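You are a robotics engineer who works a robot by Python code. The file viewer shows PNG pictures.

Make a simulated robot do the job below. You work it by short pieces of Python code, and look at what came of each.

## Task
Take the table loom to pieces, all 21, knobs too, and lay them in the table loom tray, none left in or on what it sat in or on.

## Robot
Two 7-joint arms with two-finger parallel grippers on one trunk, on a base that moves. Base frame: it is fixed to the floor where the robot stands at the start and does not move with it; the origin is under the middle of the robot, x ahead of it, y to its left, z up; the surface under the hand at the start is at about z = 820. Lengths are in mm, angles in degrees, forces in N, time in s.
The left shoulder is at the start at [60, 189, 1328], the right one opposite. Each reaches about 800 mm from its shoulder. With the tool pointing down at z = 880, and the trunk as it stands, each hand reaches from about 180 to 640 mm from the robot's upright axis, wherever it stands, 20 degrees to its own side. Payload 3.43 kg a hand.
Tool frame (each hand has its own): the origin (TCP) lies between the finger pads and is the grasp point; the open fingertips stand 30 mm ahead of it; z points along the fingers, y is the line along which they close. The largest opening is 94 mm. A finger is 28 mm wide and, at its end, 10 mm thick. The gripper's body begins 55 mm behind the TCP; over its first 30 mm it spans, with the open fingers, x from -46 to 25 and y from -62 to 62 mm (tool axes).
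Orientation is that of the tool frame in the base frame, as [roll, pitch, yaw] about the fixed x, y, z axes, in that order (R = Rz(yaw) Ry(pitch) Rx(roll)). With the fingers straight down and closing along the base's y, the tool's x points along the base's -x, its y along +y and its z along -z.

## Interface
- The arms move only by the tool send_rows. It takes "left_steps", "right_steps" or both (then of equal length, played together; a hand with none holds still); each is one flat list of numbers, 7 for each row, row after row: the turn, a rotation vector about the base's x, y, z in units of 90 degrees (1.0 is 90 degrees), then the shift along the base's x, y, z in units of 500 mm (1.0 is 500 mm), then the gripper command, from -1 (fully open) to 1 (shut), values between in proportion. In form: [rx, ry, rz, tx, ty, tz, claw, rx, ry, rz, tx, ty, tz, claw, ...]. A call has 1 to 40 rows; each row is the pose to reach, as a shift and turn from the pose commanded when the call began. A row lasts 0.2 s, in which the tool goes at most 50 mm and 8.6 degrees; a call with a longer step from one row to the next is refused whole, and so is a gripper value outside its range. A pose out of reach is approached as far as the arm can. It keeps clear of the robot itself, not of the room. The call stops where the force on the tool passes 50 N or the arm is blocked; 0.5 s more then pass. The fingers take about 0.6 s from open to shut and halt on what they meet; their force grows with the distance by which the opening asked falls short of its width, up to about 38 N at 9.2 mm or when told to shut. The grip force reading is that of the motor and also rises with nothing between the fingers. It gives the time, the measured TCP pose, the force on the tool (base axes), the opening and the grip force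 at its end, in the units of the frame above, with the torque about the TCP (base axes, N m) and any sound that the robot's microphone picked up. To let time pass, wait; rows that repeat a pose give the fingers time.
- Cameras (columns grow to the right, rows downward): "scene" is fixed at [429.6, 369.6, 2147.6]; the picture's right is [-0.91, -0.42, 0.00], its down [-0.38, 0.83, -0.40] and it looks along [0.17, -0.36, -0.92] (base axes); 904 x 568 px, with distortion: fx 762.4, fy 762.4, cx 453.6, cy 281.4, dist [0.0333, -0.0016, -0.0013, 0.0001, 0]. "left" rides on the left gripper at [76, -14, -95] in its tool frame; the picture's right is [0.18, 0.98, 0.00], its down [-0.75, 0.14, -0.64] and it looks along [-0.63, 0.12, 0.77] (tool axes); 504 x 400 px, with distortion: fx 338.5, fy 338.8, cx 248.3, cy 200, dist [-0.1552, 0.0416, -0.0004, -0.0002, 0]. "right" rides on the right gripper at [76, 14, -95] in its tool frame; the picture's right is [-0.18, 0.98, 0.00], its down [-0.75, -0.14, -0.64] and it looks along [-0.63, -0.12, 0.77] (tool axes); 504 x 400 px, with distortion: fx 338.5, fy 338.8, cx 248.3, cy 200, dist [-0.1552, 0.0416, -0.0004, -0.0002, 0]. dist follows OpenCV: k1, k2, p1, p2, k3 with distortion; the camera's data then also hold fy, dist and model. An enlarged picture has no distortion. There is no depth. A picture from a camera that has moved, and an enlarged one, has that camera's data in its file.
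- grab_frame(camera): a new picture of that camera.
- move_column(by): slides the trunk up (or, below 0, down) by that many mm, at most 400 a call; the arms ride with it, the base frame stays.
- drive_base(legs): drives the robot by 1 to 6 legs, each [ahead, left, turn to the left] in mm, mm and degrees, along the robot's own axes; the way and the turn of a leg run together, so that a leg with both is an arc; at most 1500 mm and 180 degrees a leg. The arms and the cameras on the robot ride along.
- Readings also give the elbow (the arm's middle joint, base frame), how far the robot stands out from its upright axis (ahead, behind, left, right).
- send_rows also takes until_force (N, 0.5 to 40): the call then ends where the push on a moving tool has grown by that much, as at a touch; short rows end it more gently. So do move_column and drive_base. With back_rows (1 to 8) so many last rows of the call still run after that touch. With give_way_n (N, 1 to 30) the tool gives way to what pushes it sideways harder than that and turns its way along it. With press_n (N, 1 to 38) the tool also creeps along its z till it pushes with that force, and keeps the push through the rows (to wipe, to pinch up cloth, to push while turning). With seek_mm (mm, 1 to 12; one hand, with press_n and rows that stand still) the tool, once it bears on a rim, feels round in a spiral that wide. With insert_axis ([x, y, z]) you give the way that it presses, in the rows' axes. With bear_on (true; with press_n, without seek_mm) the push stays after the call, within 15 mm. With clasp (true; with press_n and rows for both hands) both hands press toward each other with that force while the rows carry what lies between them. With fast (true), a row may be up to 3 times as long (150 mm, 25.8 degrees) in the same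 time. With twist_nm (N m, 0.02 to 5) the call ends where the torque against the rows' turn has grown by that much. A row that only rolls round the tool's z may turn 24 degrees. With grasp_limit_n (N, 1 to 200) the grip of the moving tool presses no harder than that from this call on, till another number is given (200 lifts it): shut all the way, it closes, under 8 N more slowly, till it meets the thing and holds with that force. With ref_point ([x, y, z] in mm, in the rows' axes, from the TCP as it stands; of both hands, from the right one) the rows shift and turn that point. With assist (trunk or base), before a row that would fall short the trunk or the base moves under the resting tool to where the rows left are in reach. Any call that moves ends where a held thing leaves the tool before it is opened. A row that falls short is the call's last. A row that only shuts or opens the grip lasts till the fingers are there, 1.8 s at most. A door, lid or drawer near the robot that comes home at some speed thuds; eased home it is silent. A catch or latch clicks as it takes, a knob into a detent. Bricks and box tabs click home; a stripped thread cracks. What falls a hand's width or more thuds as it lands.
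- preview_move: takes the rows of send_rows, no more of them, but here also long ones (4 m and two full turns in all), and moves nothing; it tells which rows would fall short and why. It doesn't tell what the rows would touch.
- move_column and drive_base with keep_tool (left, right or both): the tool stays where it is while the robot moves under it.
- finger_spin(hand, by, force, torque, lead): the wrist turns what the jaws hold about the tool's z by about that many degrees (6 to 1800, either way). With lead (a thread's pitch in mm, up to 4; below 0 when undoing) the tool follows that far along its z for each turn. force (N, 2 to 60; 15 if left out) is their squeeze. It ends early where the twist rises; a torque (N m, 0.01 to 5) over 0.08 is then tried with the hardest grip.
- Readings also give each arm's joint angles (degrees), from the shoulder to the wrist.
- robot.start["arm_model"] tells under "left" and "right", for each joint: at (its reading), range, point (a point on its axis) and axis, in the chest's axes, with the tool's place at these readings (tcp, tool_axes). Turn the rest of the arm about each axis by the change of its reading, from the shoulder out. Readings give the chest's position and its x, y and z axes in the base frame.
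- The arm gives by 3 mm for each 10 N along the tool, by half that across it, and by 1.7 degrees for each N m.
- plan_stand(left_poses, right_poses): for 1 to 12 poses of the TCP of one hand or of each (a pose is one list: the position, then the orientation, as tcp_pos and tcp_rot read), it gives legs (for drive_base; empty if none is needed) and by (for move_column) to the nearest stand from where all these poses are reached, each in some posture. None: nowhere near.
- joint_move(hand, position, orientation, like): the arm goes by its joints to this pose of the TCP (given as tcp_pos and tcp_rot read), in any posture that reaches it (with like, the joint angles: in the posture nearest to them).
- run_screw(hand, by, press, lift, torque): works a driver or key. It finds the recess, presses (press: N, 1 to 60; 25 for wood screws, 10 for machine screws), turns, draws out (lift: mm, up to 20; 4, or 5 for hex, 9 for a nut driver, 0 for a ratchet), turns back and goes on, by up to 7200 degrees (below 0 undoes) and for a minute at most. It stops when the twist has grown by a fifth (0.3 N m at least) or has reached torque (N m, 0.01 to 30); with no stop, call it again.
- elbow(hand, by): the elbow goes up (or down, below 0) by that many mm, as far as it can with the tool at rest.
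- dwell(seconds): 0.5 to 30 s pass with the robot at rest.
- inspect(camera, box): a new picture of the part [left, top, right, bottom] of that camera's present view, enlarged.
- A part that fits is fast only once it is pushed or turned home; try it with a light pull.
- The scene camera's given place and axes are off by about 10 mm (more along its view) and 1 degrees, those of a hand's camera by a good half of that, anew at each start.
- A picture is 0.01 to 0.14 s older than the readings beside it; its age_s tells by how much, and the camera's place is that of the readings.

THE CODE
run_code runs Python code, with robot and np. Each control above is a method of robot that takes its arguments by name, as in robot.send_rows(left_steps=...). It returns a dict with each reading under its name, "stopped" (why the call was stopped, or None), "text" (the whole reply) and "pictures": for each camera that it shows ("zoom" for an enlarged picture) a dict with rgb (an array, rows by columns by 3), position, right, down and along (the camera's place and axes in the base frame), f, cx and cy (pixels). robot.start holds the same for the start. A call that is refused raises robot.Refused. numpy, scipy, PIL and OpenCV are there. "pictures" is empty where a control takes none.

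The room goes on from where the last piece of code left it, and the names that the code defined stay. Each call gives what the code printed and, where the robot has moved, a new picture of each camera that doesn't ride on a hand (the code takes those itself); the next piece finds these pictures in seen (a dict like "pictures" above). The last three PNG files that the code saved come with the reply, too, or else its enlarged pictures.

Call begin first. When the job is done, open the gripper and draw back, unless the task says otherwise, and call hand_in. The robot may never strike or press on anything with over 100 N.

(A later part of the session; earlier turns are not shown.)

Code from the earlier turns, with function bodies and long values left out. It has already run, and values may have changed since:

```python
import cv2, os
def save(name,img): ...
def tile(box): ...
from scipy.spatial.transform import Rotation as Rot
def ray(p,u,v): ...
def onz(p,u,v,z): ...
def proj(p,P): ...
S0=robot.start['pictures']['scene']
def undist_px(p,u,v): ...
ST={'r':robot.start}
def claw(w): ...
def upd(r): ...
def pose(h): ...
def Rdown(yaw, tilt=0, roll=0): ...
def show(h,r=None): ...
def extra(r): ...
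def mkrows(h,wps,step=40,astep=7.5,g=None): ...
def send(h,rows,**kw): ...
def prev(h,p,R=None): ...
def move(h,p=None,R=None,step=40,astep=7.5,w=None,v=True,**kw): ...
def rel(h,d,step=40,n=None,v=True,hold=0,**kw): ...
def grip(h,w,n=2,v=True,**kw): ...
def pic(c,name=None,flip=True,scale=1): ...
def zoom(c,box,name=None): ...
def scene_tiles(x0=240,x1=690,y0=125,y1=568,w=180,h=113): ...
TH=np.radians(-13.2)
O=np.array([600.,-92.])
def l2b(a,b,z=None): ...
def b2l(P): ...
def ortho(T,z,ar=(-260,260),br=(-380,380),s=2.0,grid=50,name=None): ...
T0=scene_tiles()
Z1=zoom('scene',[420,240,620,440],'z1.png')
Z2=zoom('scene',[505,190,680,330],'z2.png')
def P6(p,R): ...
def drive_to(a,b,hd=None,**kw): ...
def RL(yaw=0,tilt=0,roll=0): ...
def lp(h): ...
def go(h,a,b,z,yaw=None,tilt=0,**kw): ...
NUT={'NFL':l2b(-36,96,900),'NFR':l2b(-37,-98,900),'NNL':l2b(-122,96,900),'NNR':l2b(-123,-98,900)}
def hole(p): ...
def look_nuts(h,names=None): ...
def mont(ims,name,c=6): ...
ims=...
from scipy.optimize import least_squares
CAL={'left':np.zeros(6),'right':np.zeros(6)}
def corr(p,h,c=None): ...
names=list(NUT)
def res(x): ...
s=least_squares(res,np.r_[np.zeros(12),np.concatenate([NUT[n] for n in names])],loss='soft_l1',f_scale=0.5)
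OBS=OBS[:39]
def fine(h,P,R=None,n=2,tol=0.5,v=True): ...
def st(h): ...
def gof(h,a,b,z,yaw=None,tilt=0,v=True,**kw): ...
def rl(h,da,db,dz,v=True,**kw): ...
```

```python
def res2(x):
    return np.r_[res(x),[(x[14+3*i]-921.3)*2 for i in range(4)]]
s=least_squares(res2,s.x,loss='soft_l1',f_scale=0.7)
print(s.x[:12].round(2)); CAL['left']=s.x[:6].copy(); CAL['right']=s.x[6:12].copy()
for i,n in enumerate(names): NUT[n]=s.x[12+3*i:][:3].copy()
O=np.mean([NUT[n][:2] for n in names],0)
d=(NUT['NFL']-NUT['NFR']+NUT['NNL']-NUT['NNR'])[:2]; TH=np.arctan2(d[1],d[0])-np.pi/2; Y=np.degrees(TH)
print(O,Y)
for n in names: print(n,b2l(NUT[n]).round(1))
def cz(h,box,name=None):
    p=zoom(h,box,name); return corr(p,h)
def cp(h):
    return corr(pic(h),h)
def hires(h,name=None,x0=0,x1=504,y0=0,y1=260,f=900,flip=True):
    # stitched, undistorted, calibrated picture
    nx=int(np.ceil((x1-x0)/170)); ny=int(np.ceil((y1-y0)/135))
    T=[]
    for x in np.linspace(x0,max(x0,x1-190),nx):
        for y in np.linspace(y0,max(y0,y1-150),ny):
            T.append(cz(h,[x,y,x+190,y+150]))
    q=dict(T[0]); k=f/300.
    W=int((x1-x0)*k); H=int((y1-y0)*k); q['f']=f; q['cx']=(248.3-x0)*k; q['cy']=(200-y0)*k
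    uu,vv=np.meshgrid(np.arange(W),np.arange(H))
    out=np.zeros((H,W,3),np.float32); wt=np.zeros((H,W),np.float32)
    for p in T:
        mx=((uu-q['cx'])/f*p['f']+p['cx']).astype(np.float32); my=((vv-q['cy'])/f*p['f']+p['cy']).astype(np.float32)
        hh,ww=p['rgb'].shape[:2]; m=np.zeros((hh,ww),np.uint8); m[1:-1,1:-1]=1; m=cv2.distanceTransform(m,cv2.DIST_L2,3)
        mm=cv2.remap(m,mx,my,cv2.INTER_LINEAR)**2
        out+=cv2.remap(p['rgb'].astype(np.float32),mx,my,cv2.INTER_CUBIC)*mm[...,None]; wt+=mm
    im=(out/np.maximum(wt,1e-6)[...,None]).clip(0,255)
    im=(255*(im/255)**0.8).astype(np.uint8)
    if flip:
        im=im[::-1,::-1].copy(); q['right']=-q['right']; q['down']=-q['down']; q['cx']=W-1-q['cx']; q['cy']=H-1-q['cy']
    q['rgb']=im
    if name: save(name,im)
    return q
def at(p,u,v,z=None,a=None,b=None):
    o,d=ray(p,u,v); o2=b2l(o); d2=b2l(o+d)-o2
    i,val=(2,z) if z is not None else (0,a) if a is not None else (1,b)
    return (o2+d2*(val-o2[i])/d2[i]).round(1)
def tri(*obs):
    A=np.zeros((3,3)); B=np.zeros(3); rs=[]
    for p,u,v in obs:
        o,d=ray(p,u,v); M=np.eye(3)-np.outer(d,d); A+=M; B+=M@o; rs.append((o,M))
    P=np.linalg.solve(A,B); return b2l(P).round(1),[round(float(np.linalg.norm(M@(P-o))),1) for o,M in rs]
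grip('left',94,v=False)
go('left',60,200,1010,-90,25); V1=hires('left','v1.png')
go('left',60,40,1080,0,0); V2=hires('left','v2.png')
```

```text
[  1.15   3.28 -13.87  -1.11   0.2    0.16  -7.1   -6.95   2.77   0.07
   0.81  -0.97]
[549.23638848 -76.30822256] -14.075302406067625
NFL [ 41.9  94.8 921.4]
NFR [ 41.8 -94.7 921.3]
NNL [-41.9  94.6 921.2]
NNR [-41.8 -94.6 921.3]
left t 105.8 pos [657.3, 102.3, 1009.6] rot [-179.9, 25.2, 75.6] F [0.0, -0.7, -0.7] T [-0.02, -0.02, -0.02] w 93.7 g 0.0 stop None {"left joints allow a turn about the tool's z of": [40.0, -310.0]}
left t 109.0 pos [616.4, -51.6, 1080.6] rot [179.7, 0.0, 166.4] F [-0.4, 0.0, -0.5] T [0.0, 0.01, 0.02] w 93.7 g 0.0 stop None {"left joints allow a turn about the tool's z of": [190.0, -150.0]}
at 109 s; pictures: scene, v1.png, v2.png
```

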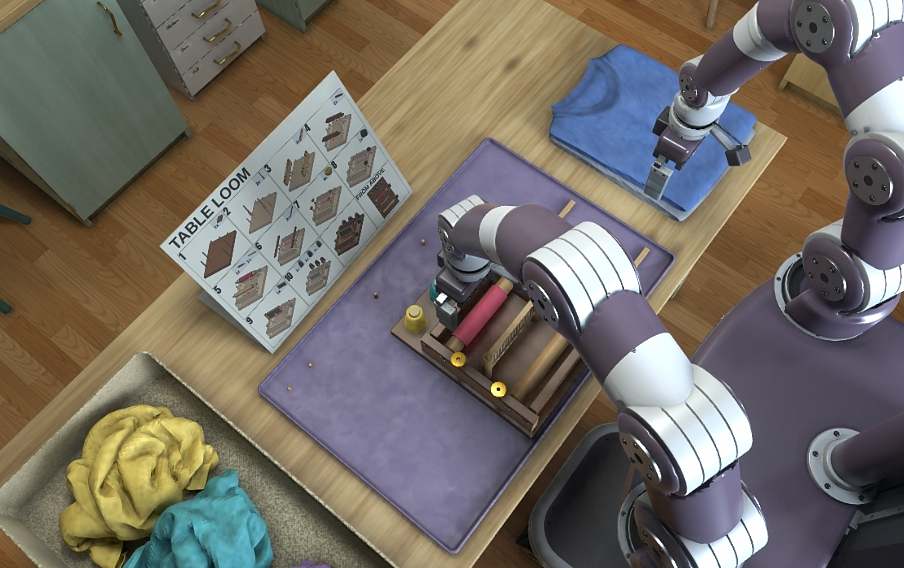

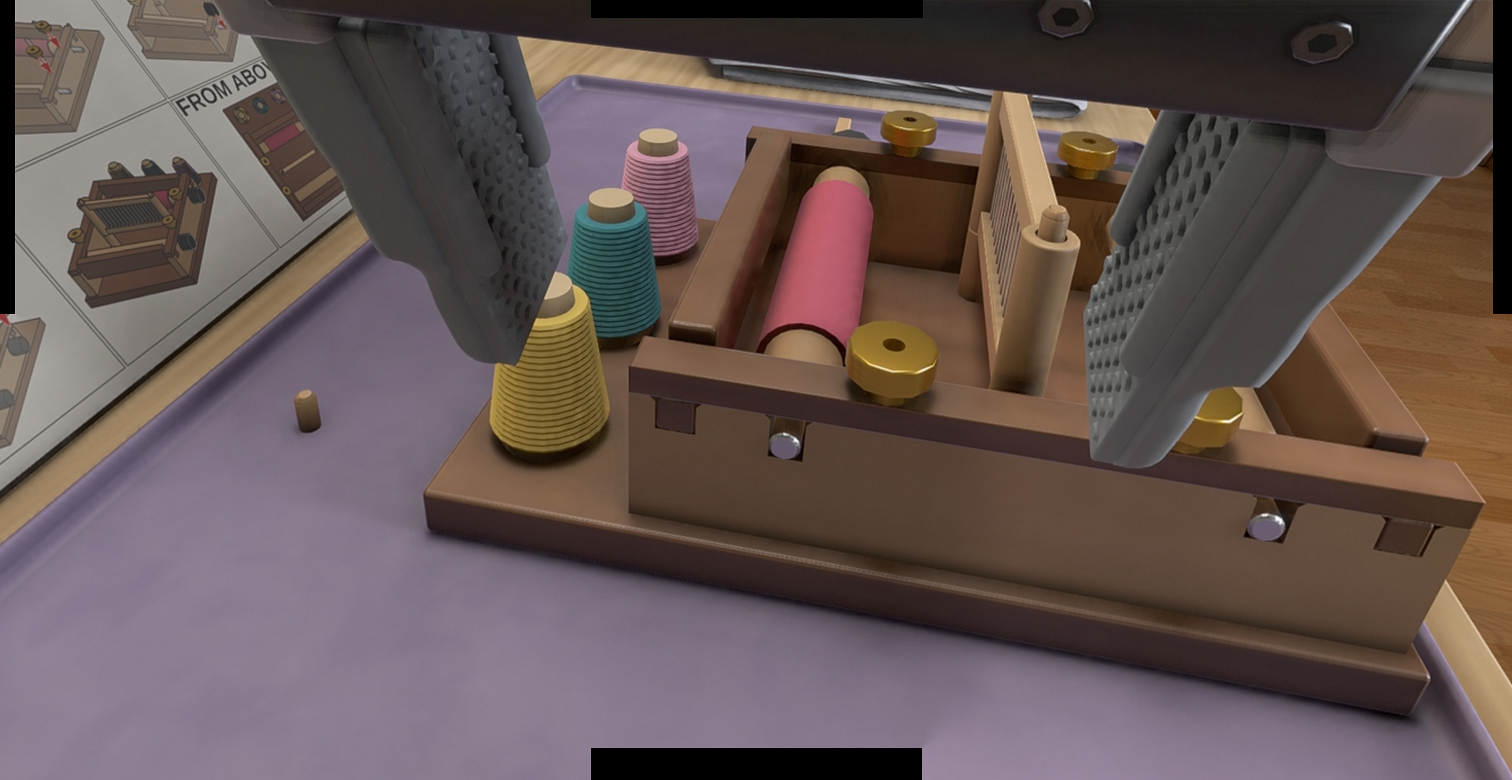

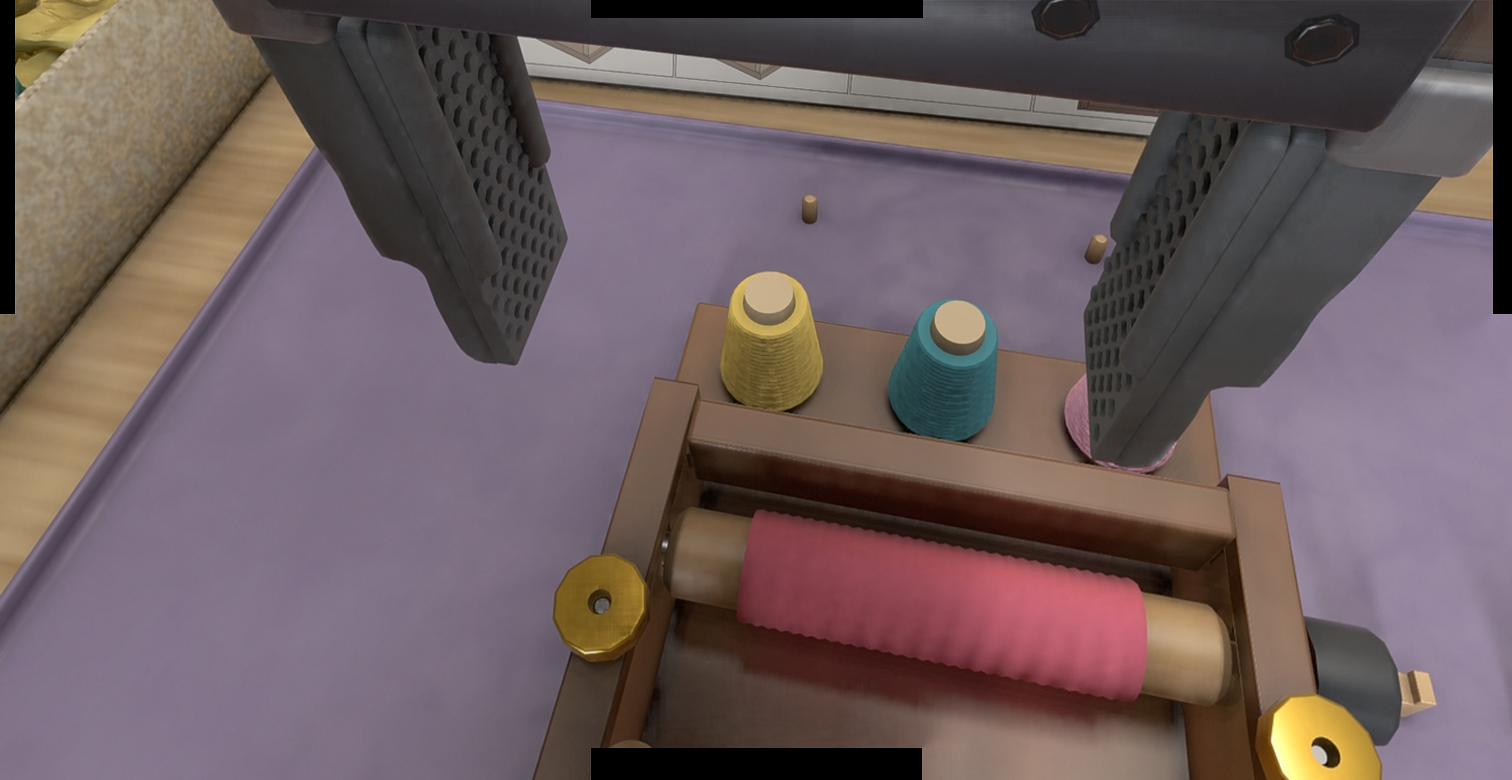

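```python
print('nut',tri((V1,894,345),(V2,599,601)))
print('teal top',tri((V1,611,198),(V2,960,323)))
print('cap outer',tri((V1,630,361),(V2,655,378)),'inner',tri((V1,644,337),(V2,699,385)))
print('base corner',tri((V1,424,491),(V2,698,303)))
print('peg top',tri((V1,305,395),(V2,810,199)))
print('cap far right',tri((V1,752,127),(V2,1280,484)))
b=103
for n,uv in dict(captop=(630,361),capbot=(630,392),sidebot=(630,511),tenonTL=(655,397),tenonBR=(695,433),axle1=(785,446),axle2=(1267,526),slotbot=(785,459),tenon2=(1401,536),sidebot2=(1409,650),captop2=(1484,502)).items(): print(n,at(V1,*uv,b=b))
print('base bot',at(V1,428,531,z=824),at(V1,1412,716,z=824), at(V1,1429,677,z=840))
print('post tip',at(V1,1055,208,a=0),at(V1,1055,208,b=70),'reed top',at(V1,1053,240,b=70),'reed bot',at(V1,1015,380,b=80),'far post base',at(V1,972,294,b=-70))
print('beam',at(V1,669,325,b=86),at(V1,716,328,b=86),at(V2,690,437,z=906),at(V2,702,402,z=906))
print('yellow',at(V2,769,293,z=900),'pink',at(V1,658,136,z=900))
```

```text
nut (array([ 42.4,  94.5, 921.3]), [0.4, 0.4])
teal top (array([160.4,  -1.4, 905.7]), [0.6, 0.6])
cap outer (array([119.6, 101.5, 906. ]), [0.7, 0.7]) inner (array([120.2,  86. , 904.3]), [0.4, 0.4])
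base corner (array([189. , 108.3, 844.6]), [1.0, 1.0])
peg top (array([260.3,  68.8, 839.9]), [0.8, 0.8])
cap far right (array([ 120.7, -105.4,  902. ]), [0.5, 0.5])
captop [119.8 103.  907.5]
capbot [119.8 103.  895.9]
sidebot [120.  103.  847.1]
tenonTL [111.9 103.  895.5]
tenonBR [ 99.1 103.  884.2]
axle1 [ 71. 103. 885.]
axle2 [-67.7 103.  885.1]
slotbot [ 70.7 103.  879.9]
tenon2 [-101.7  103.   889.4]
sidebot2 [-118.   103.   847.6]
captop2 [-117.   103.   905.5]
base bot [191.9 106.  824. ] [-125.6  105.7  824. ] [-125.4  104.6  840. ]
post tip [  0.   61.9 956.4] [  1.7  70.  960.2] reed top [2.000e-01 7.000e+01 9.497e+02] reed bot [  4.2  80.  905.2] far post base [  2.5 -70.  843.7]
beam [112.4  86.  910.4] [ 97.3  86.  912. ] [100.   84.1 906. ] [113.   83.2 906. ]
yellow [163.8  69.8 900. ] pink [164.7 -84.4 900. ]
at 109 s; pictures: none, as the robot has not moved
```

```python
go('left',130,250,1000,0,v=False); V3=hires('left','v3.png')
go('right',-20,-260,1080,60,v=False); 
print(prev('right',l2b(0,-220,980),RL(90,25)))
go('right',0,-220,980,90,25); V4=hires('right','v4.png')
go('right',-20,-220,1100,0,0); V5=hires('right','v5.png')
```

```text
every row is in reach
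right t 114.6 pos [496.5, -290.6, 978.6] rot [-179.9, 25.1, -104.4] F [-0.3, -0.5, -0.8] T [0.01, 0.05, 0.04] w 94.3 g 0.0 stop None {"right joints allow a turn about the tool's z of": [340.0, -30.0]}
right t 117.6 pos [476.6, -285.4, 1100.5] rot [179.8, -0.2, 166.0] F [1.1, 0.4, -0.1] T [0.0, 0.02, 0.05] w 94.3 g 0.1 stop None {"right joints allow a turn about the tool's z of": [170.0, -170.0]}
at 118 s; pictures: scene, v3.png, v4.png, v5.png
```

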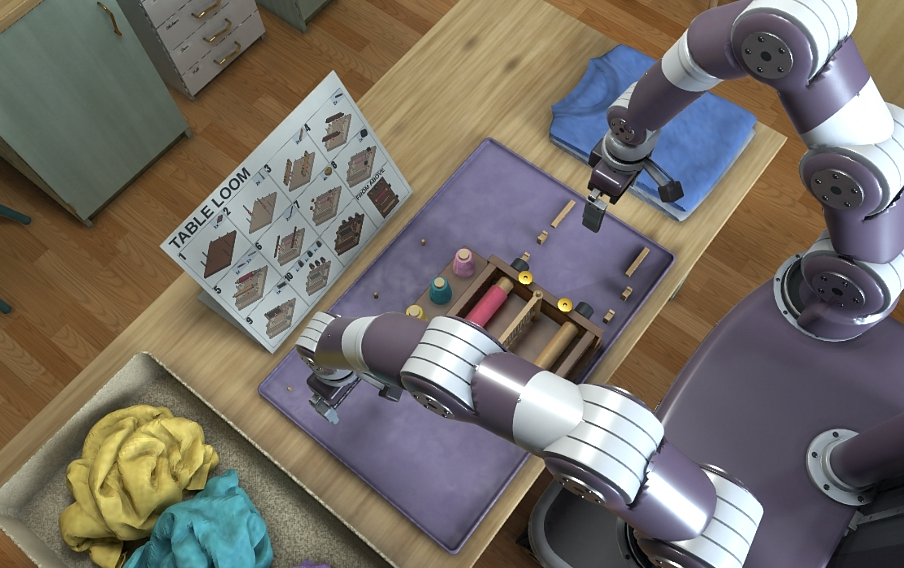

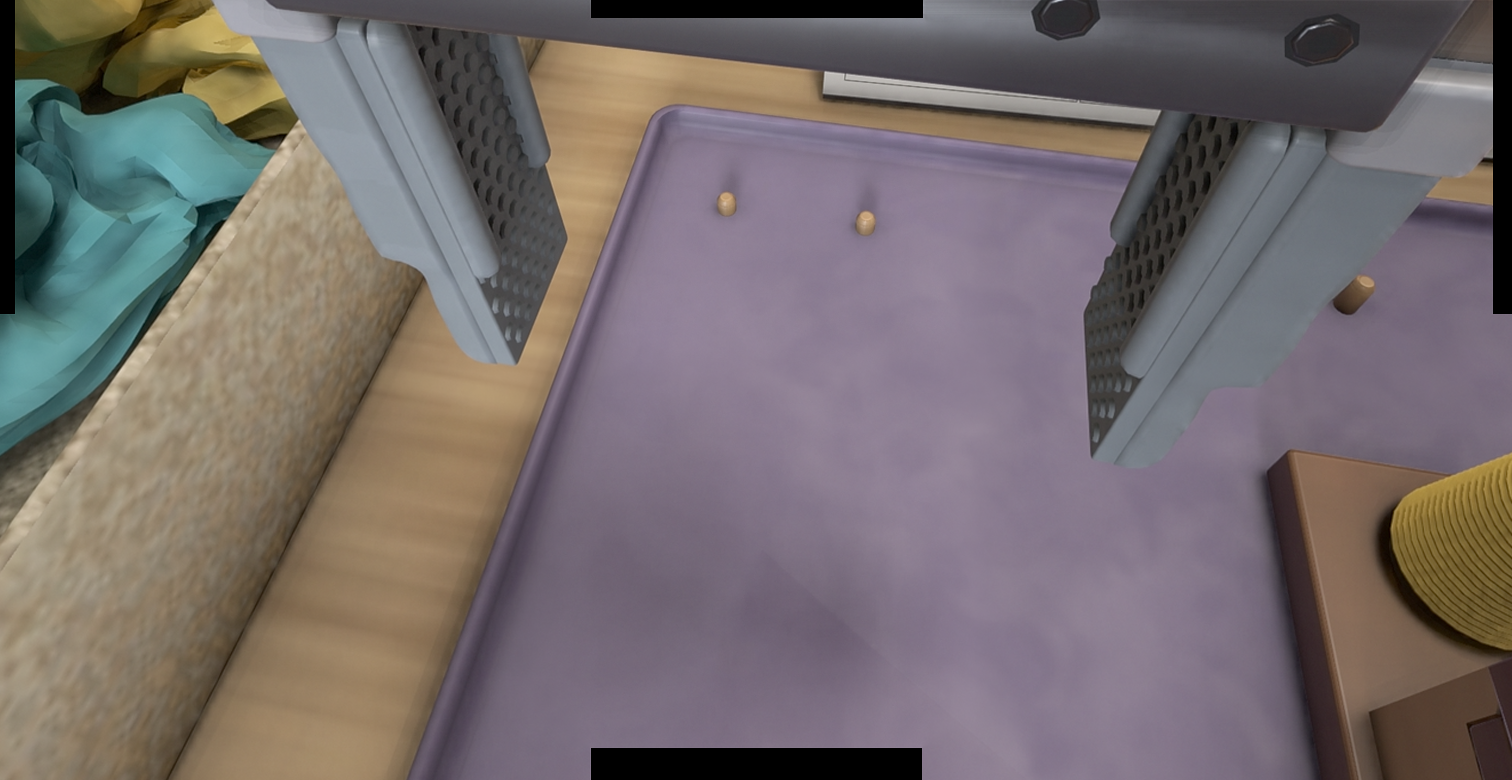

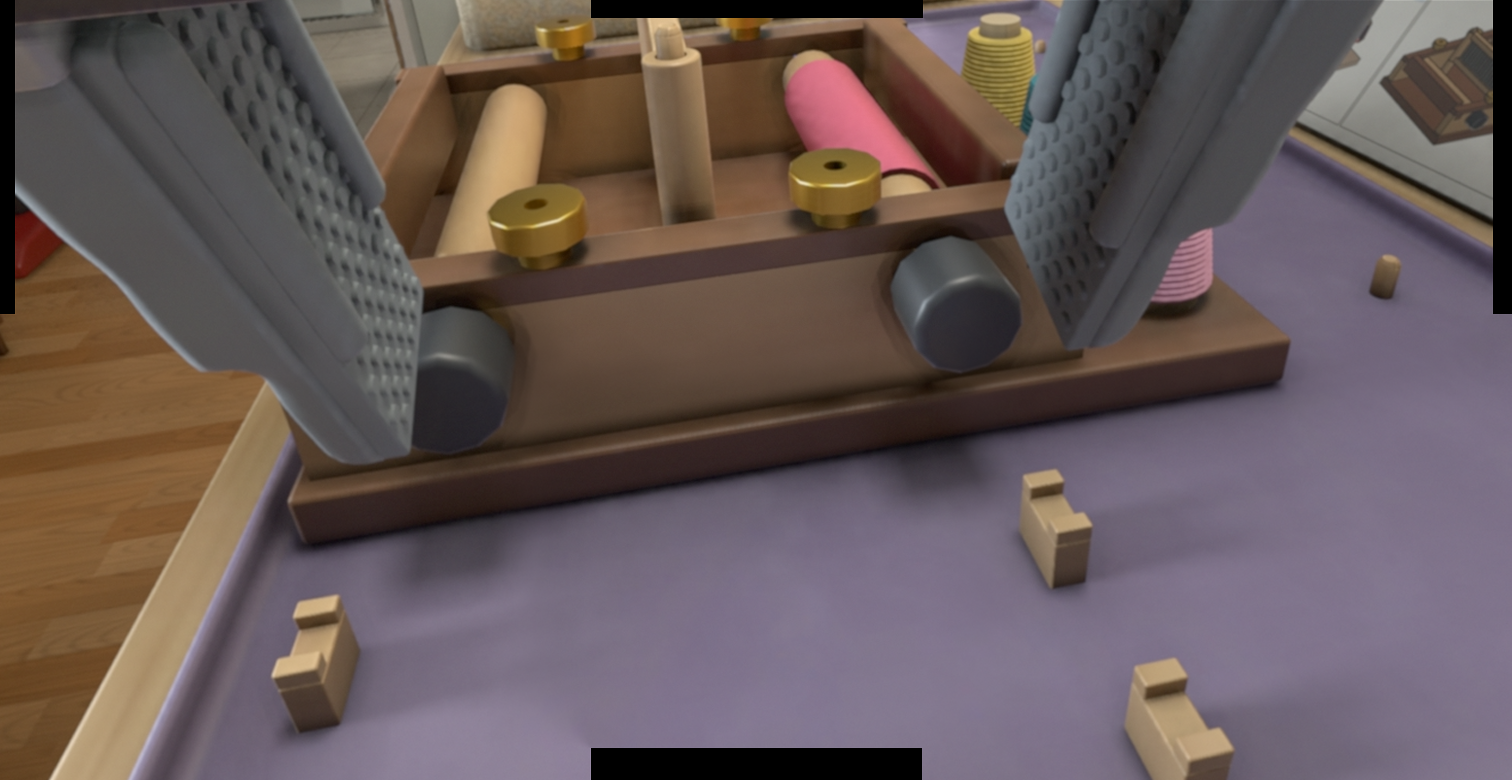

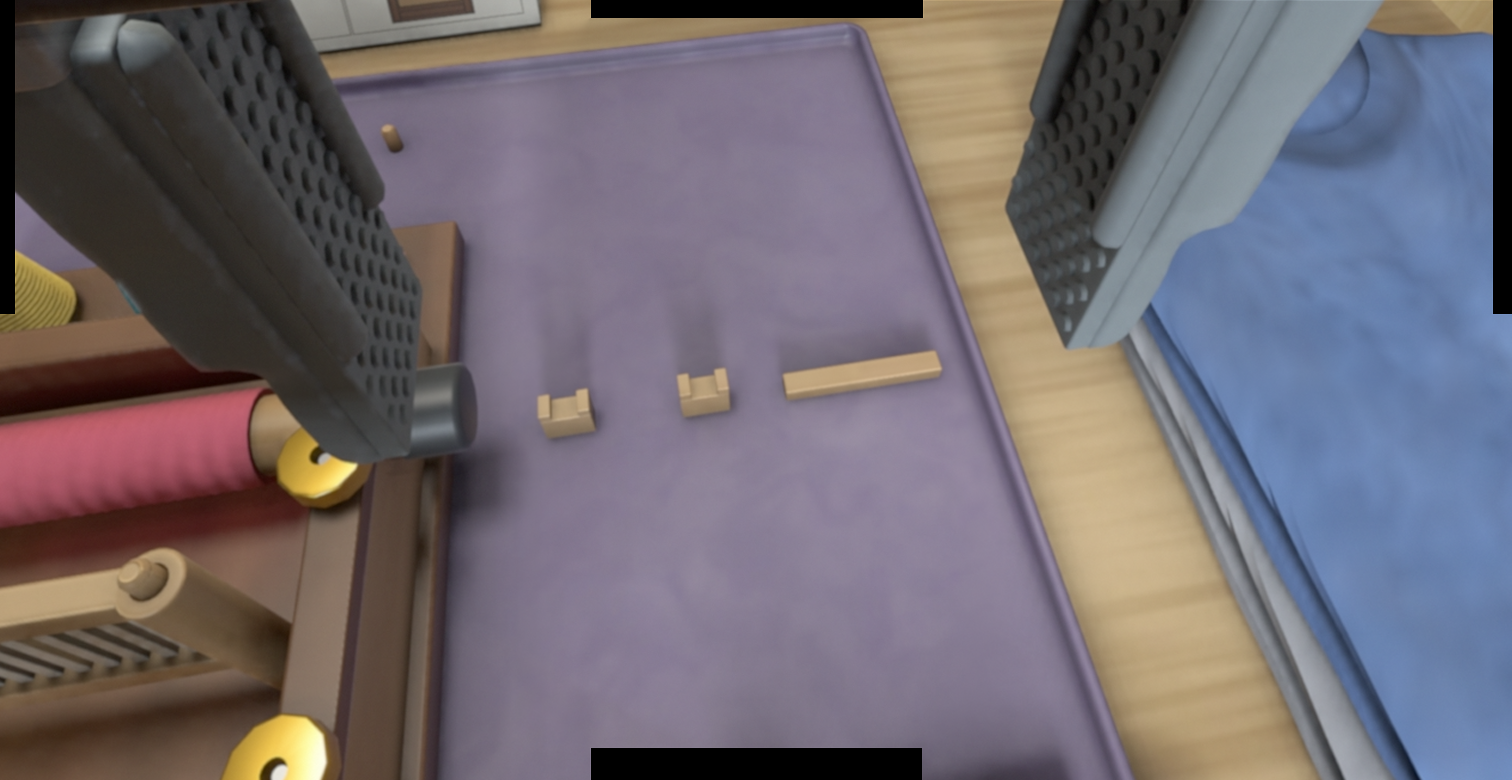

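```python
print('nutNNR',tri((V4,537,204),(V5,279,772)))
print('post tip',tri((V4,667,28),(V5,132,575)))
print('cradle1 in',tri((V4,1042,479),(V5,544,405)),'out',tri((V4,1071,522),(V5,582,400)))
print('cradle2 in',tri((V4,1158,671),(V5,683,384)),'out',tri((V4,1205,746),(V5,720,379)))
print('peg R',tri((V4,1388,259),(V5,388,128)))
print('base corner',tri((V4,1290,339),(V5,457,222)))
print('knob face',tri((V4,966,323),(V5,469,407)), at(V4,966,323,a=70), at(V4,966,323,z=885),at(V4,460,402,z=885))
print('near cradle',at(V4,317,607,z=848),at(V4,297,665,z=848))
print('pegs L',at(V3,726,198,z=832),at(V3,866,217,z=832),at(V3,726,207,z=824),at(V3,865,226,z=824),'peg reed',tri((V3,1366,281),(V2,810,199)))
print('tray corner',at(V3,655,104,z=832),at(V5,862,22,z=832))
print('strip',at(V5,783,379,z=832),at(V5,938,357,z=832))
# scene cam fit
so=[(Z1,(276,341),l2b(42,95,921.3)),(Z1,(390,426),l2b(-42,95,921.3)),(Z1,(468,107),l2b(42,-95,921.3)),(Z1,(580,186),l2b(-42,-95,921.3)),(Z1,(222,122),l2b(160.4,-1,905.5)),(Z1,(40,153),l2b(260,69.5,840)),(Z1,(83,264),l2b(190,109,844)),
 (S0,(290,388.5),l2b(*at(V3,726,198,z=832))),(S0,(310.5,364.5),l2b(*at(V3,866,217,z=832))),(Z2,(259,172),l2b(*tri((V4,1205,746),(V5,720,379))[0])),(Z2,(533,493),l2b(*at(V4,297,665,z=848)))]
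def scorr(p,c):
    q=dict(p); dR=Rot.from_rotvec(np.radians(c[3:6])); q['position']=p['position']+c[:3]
    for k in ('right','down','along'): q[k]=dR.apply(p[k])
    return q
def rs(c):
    return np.r_[np.concatenate([(proj(scorr(p,c),P)[0]-uv)*1400/p['f'] for p,uv,P in so]),c[:3]/15,c[3:]/1.5]
s2=least_squares(rs,np.zeros(6),loss='soft_l1'); SC=s2.x; print(SC.round(2),rs(SC).round(1))
def sortho(name,z=824,T=None,**kw):
    T=T or scene_tiles(); return ortho([scorr(p,SC) for p in T],z,ar=(-180,340),name=name,**kw)
_=sortho('o.png',T=T0)
```

```text
nutNNR (array([-42.5, -97. , 921.4]), [0.3, 0.3])
post tip (array([-9.000e-01, -7.050e+01,  9.588e+02]), [0.7, 0.7])
cradle1 in (array([  83.9, -150.7,  845.9]), [1.0, 1.0]) out (array([  84.3, -166.1,  845.6]), [0.5, 0.5])
cradle2 in (array([  83.9, -208.1,  846.2]), [0.9, 0.9]) out (array([  84.8, -223.8,  844.5]), [0.6, 0.6])
peg R (array([258.1, -70.3, 840.4]), [1.2, 1.2])
base corner (array([ 186.7, -110.5,  844.8]), [0.5, 0.5])
knob face (array([  67.8, -131. ,  886.3]), [0.6, 0.6]) [  70.  -124.3  881. ] [  67.9 -129.6  885. ] [ -66.1 -130.6  885. ]
near cradle [-104.7 -153.6  848. ] [-104.8 -169.2  848. ]
pegs L [264.2 299.3 832. ] [264.  244.6 832. ] [265.9 300.  824. ] [265.7 244.6 824. ] peg reed (array([260.9,  69. , 837.7]), [0.1, 0.1])
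tray corner [309.3 339.8 832. ] [ 309.9 -339.8  832. ]
strip [  87.1 -251.3  832. ] [  86.3 -321.3  832. ]
[ 1.28 -9.8  -4.03  0.03 -1.41 -0.42] [-0.   0.   0.1  0.5 -0.2  0.7  0.1 -0.   0.4 -0.8  0.   0.4 -0.7 -3.5
 -0.4 -0.6  0.6  0.9 -0.3  1.7  0.4 -1.6  0.1 -0.7 -0.3  0.  -0.9 -0.3]
at 118 s; pictures: o.png
```

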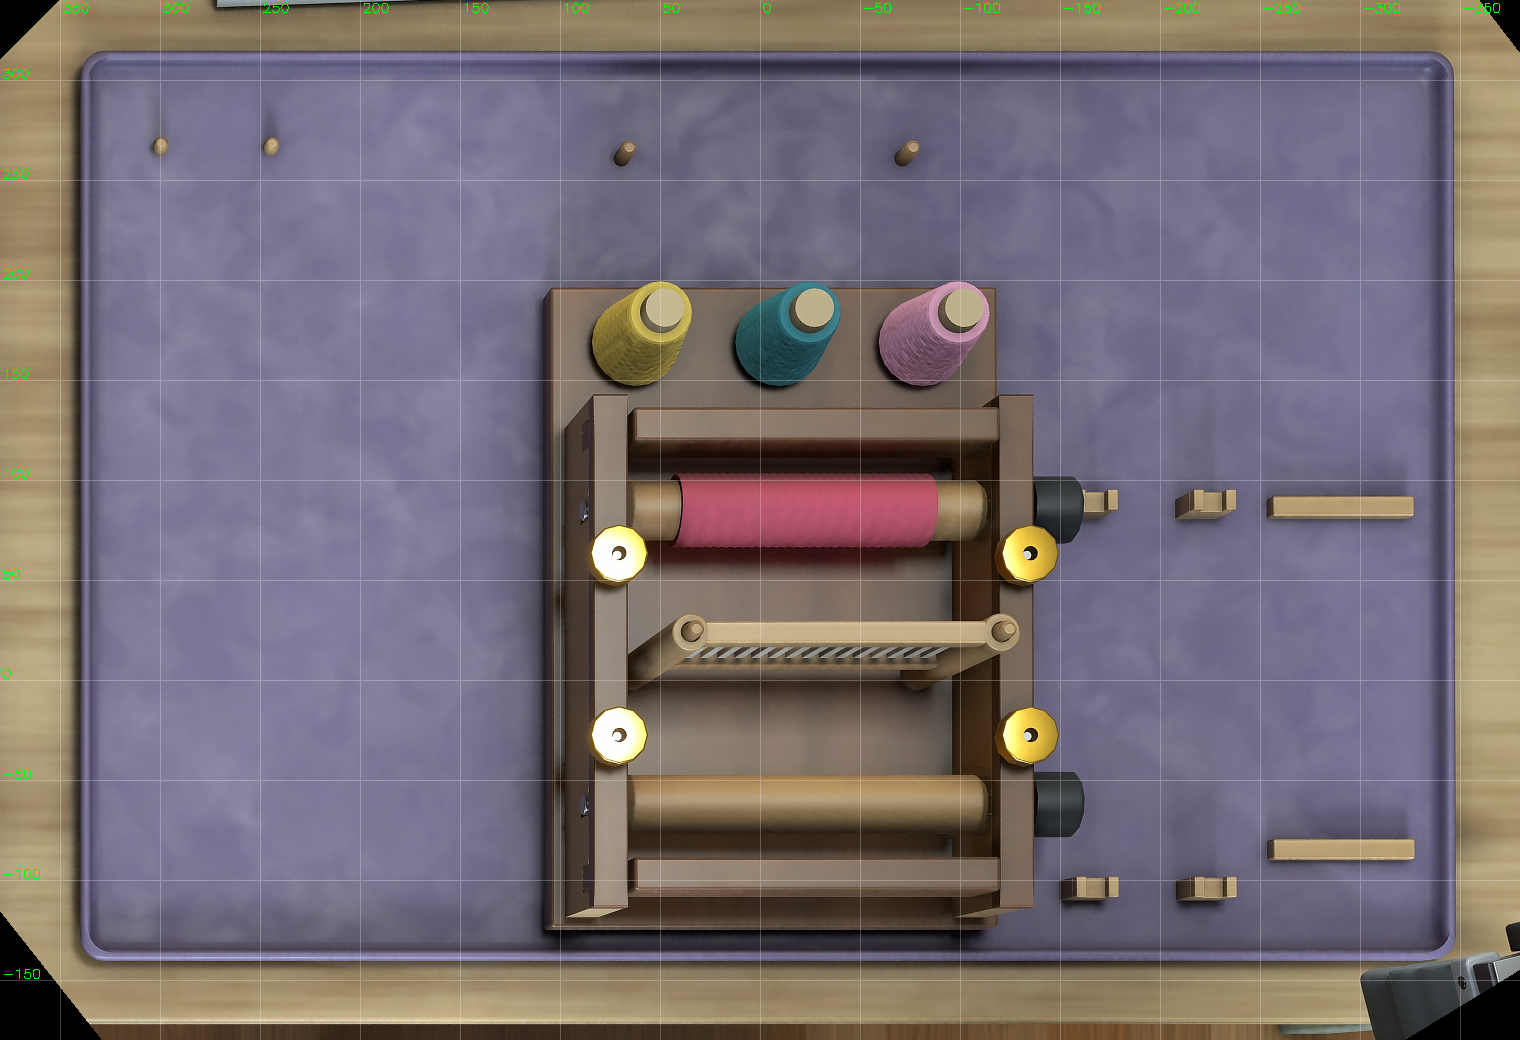

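```python
print(b2l(ST['r']['robot x, y, heading'][:2]))
go('left',-80,330,1050,-90,v=False)
print(prev('left',l2b(-200,380,1000),RL(-120,20)))
go('left',-200,380,1000,-120,20); V6=hires('left','v6.png')
```

```text
[-410.27805893  -12.23754704]
left hand would fall short: row 5 (row 5: joint 7 at its end (1 is at the shoulder); short by 16.0 mm and 4.0 degrees; no clear posture reaches the last pose from here; it does with the base 100.0 mm ahead and 0.0 to the left; it does with the tool turned by [10.0, 10.0, -5.0] degrees about the base axes; with assist the robot looks for a place from which the rows are in reach)
left t 122.2 pos [457.8, 335.1, 1006.0] rot [-179.2, 17.9, 49.6] F [-0.3, -0.3, -0.2] T [0.02, 0.02, 0.02] w 93.7 g 0.1 stop None {'left hand out of reach, approached as far as the arm can': 'row 5 (row 5: joint 3, 7 at its end (1 is at the shoulder); short by 15.0 mm and 4.0 degrees)', "left joints allow a turn about the tool's z of": [0.0, -340.0]}
at 122 s; pictures: scene, v6.png
```

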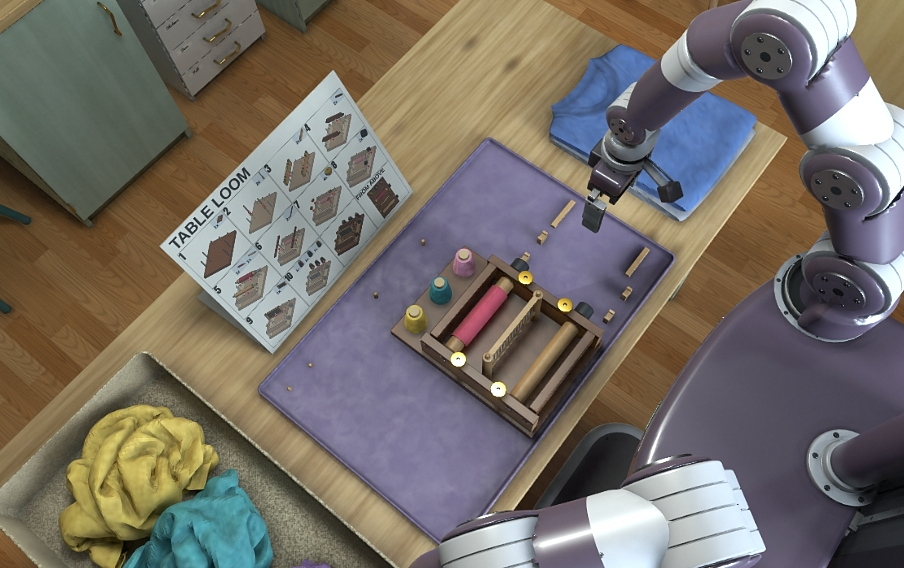

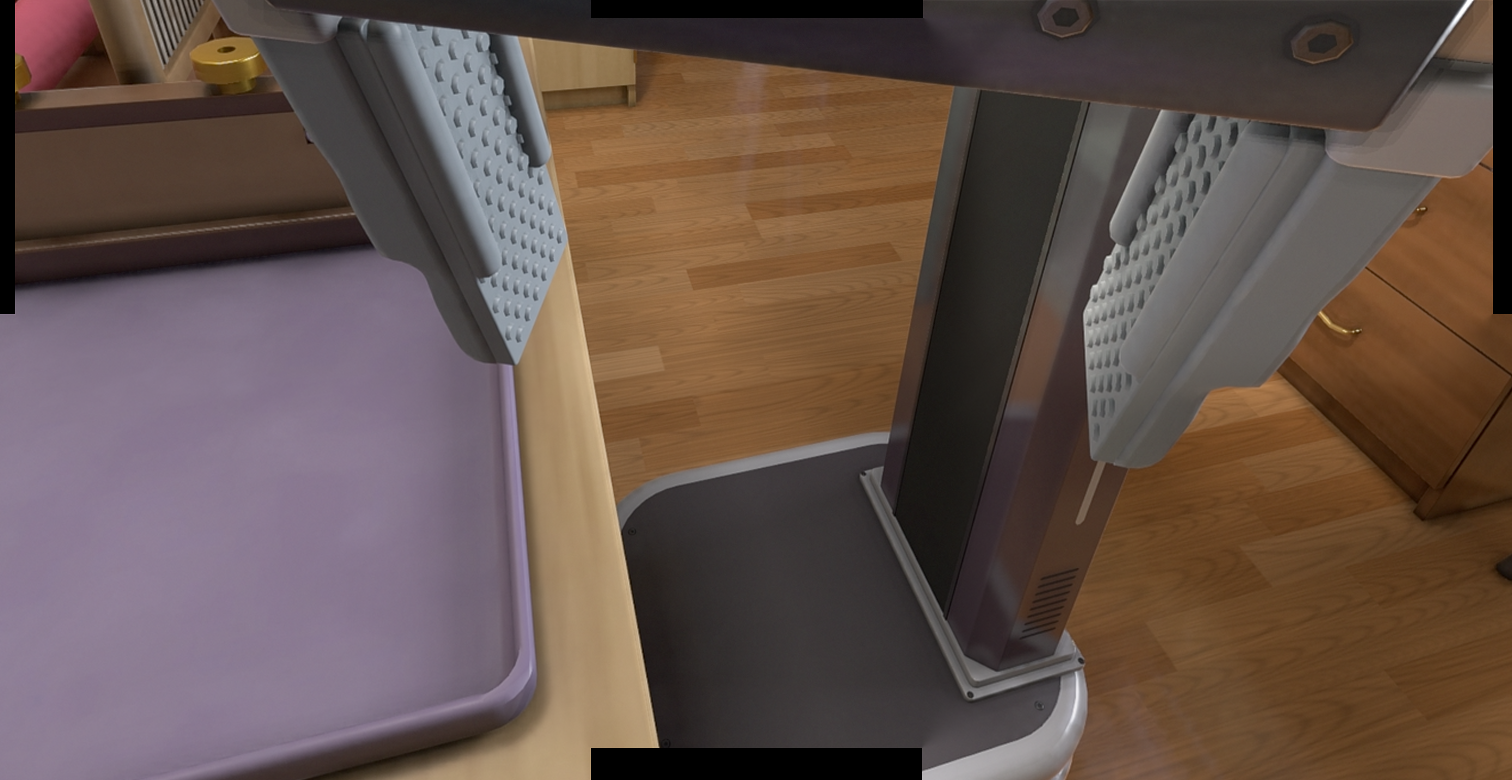

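```python
go('left',-80,330,1050,-90,v=False); go('left',-20,330,1080,0,v=False)
r=drive_to(-350,0,Y)
for P,R in [(l2b(160,72,915),RL(0)),(l2b(160,72,1000),RL(0)),(l2b(250,-290,895),RL(0)),(l2b(260,0,890),RL(90)),(l2b(260,0,1060),RL(90)),(l2b(0,0,1060),RL(90)),(l2b(-70,-122,900),RL(90))]:
    print(b2l(P).round(),prev('right',P,R)[:300])
print(lp('left'),lp('right'))
```

```text
None [212.2, 5.8, -14.0] [-346.9   -2.3]
[160.  72. 915.] every row is in reach
[ 160.   72. 1000.] every row is in reach
[ 250. -290.  895.] every row is in reach
[260.  -0. 890.] right hand would fall short: row 12 (row 12: joint 6 at its end (1 is at the shoulder); short by 29.0 mm and 7.0 degrees; no clear posture reaches the last pose from here; it does with the base 100.0 mm ahead and 0.0 to the left; it does with the tool turned by [-7.0, -29.0, 0.0] degrees about the b
[ 260.   -0. 1060.] right hand would fall short: row 11, 12 (row 11: joint 6 at its end (1 is at the shoulder); short by 3.0 mm and 1.0 degrees; no clear posture reaches the last pose from here; it does with the base 100.0 mm ahead and 0.0 to the left; it does with the tool turned by [-4.0, -15.0, 0.0] degrees about th
[   0.    0. 1060.] every row is in reach
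[ -70. -122.  900.] every row is in reach
[  47.2  339.7 1081.1] [  38.1 -211.9 1101.3]
at 128 s; pictures: scene
```

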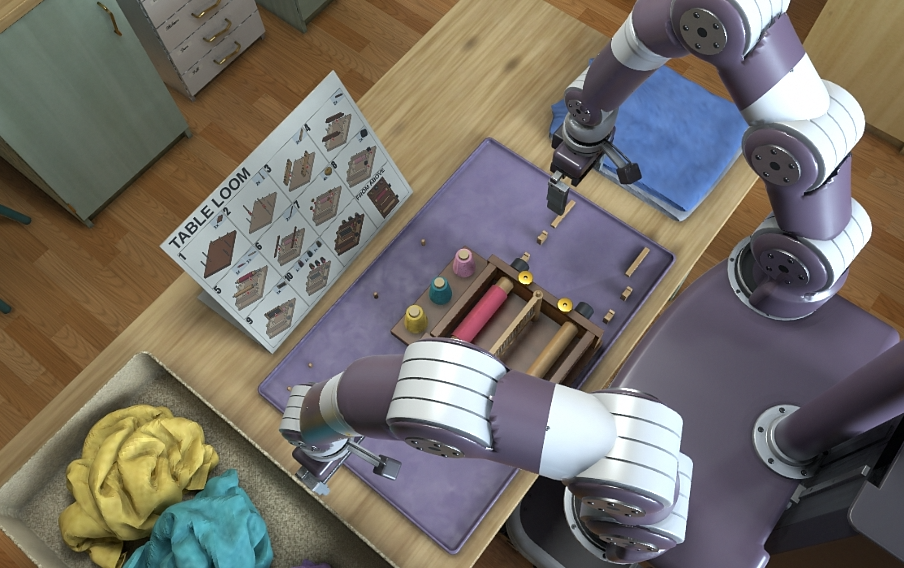

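```python
print(at(V2,769,293,z=905.5),at(V1,658,136,z=905.5),at(scorr(Z1,SC),291,39,z=905.5),at(scorr(Z1,SC),150,203,z=905.5),at(scorr(Z1,SC),222,122,z=905.5))
def mark(q,pts,name,col=(0,255,0)):
    im=q['rgb'].copy()
    for P in pts:
        u,v=proj(q,l2b(*P))[0]; cv2.drawMarker(im,(int(round(u)),int(round(v))),col,cv2.MARKER_CROSS,16,1)
    save(name,im)
go('right',160,-72,1040,0,w=58,v=False); gof('right',160,-72,960,0)
q=hires('right'); mark(q,[(160,-72,905.5),(160,0,905.5),(260,-70,840)],'a.png')
```

```text
[160.4  69.  905.5] [161.1 -71.8 905.5] [161.7 -71.5 905.5] [161.   69.2 905.5] [ 1.602e+02 -1.000e-01  9.055e+02]
R t 131.6 abz [158.9 -70.7 960.8] rpy [ 0.1  0.1 -0.1] F [-0.   0.5 -0.5] T [ 0.01 -0.01  0.02] w 57.9 g 0.0
at 132 s; pictures: scene, a.png
```

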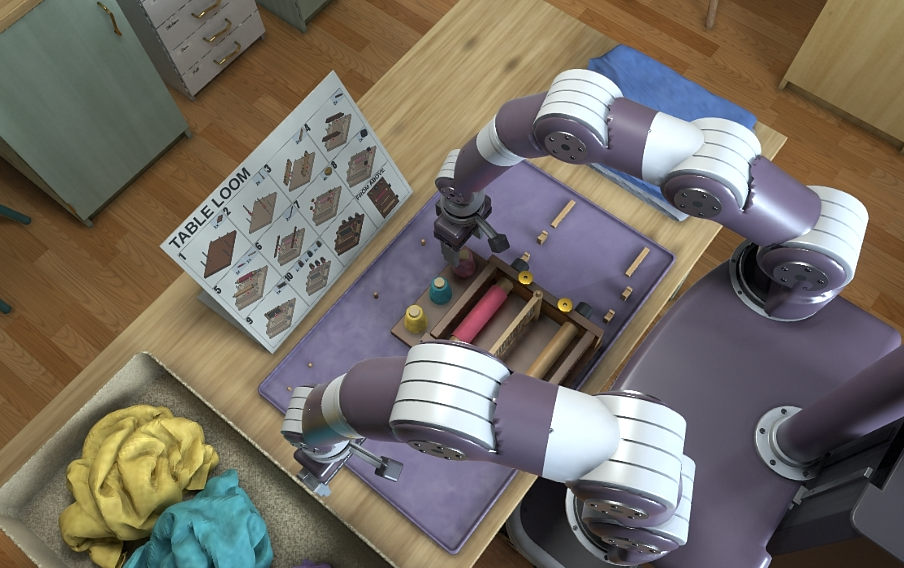

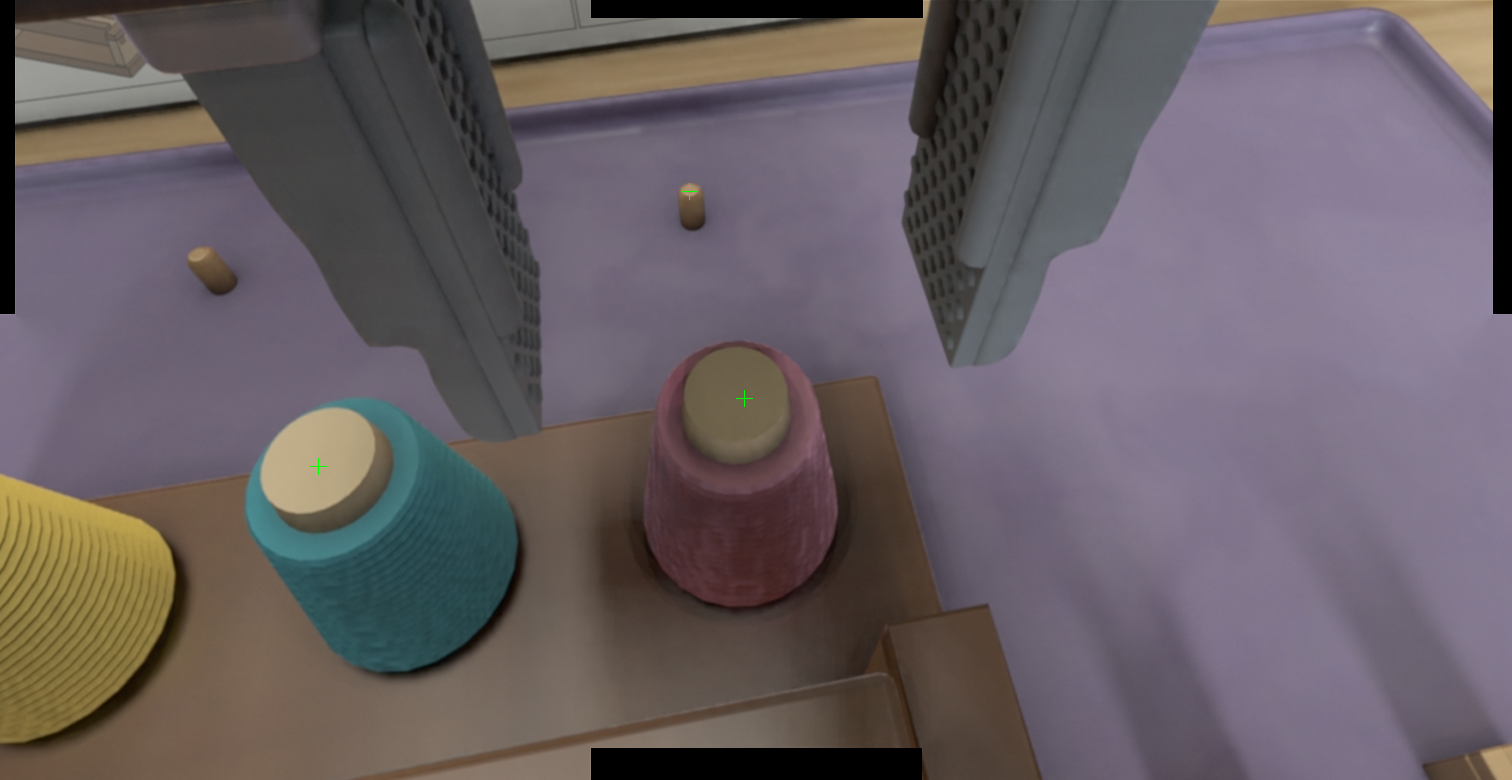

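```python
def gp(h,w,lim=None,n=2):
    kw={} if lim is None else dict(grasp_limit_n=lim)
    r=grip(h,w,n=n,v=False,**kw); st(h); return r
def down(h,a,b,z,f=6,step=5):
    r=move(h,l2b(a,b,z),None,step=step,v=False,until_force=f); st(h); return r
down('right',160.5,-70.5,912)
gp('right',0,15)
rl('right',0,0,15,step=3,until_force=8)
rl('right',0,0,60,step=5,until_force=8)
q=hires('right','a.png')
```

```text
R t 134.1 abz [162.5 -72.6 914. ] rpy [ 0.1  0.1 -0.1] F [ 0.2  0.4 -0.6] T [-0.02 -0.    0.  ] w 57.9 g 0.0  
R t 136.1 abz [163.2 -72.3 914.2] rpy [ 0.   0.1 -0.1] F [1.3 2.  2.1] T [ 0.   -0.02  0.  ] w 30.4 g 13.1  {'left_mean force': [-0.05, 0.2, -0.01], 'right_mean force': [0.13, 0.34, 0.48]}
R t 137.5 abz [162.5 -72.2 928. ] rpy [-0.2 -0.3 -0.1] F [ 1.2  2.7 -0.8] T [ 0.11 -0.06 -0.04] w 30.4 g 13.8  
R t 140.4 abz [162.6 -72.3 989.4] rpy [-0.2  0.  -0.2] F [0.4 0.1 0.7] T [ 0.02 -0.04 -0.01] w 30.4 g 13.0
at 140 s; pictures: scene, a.png
```

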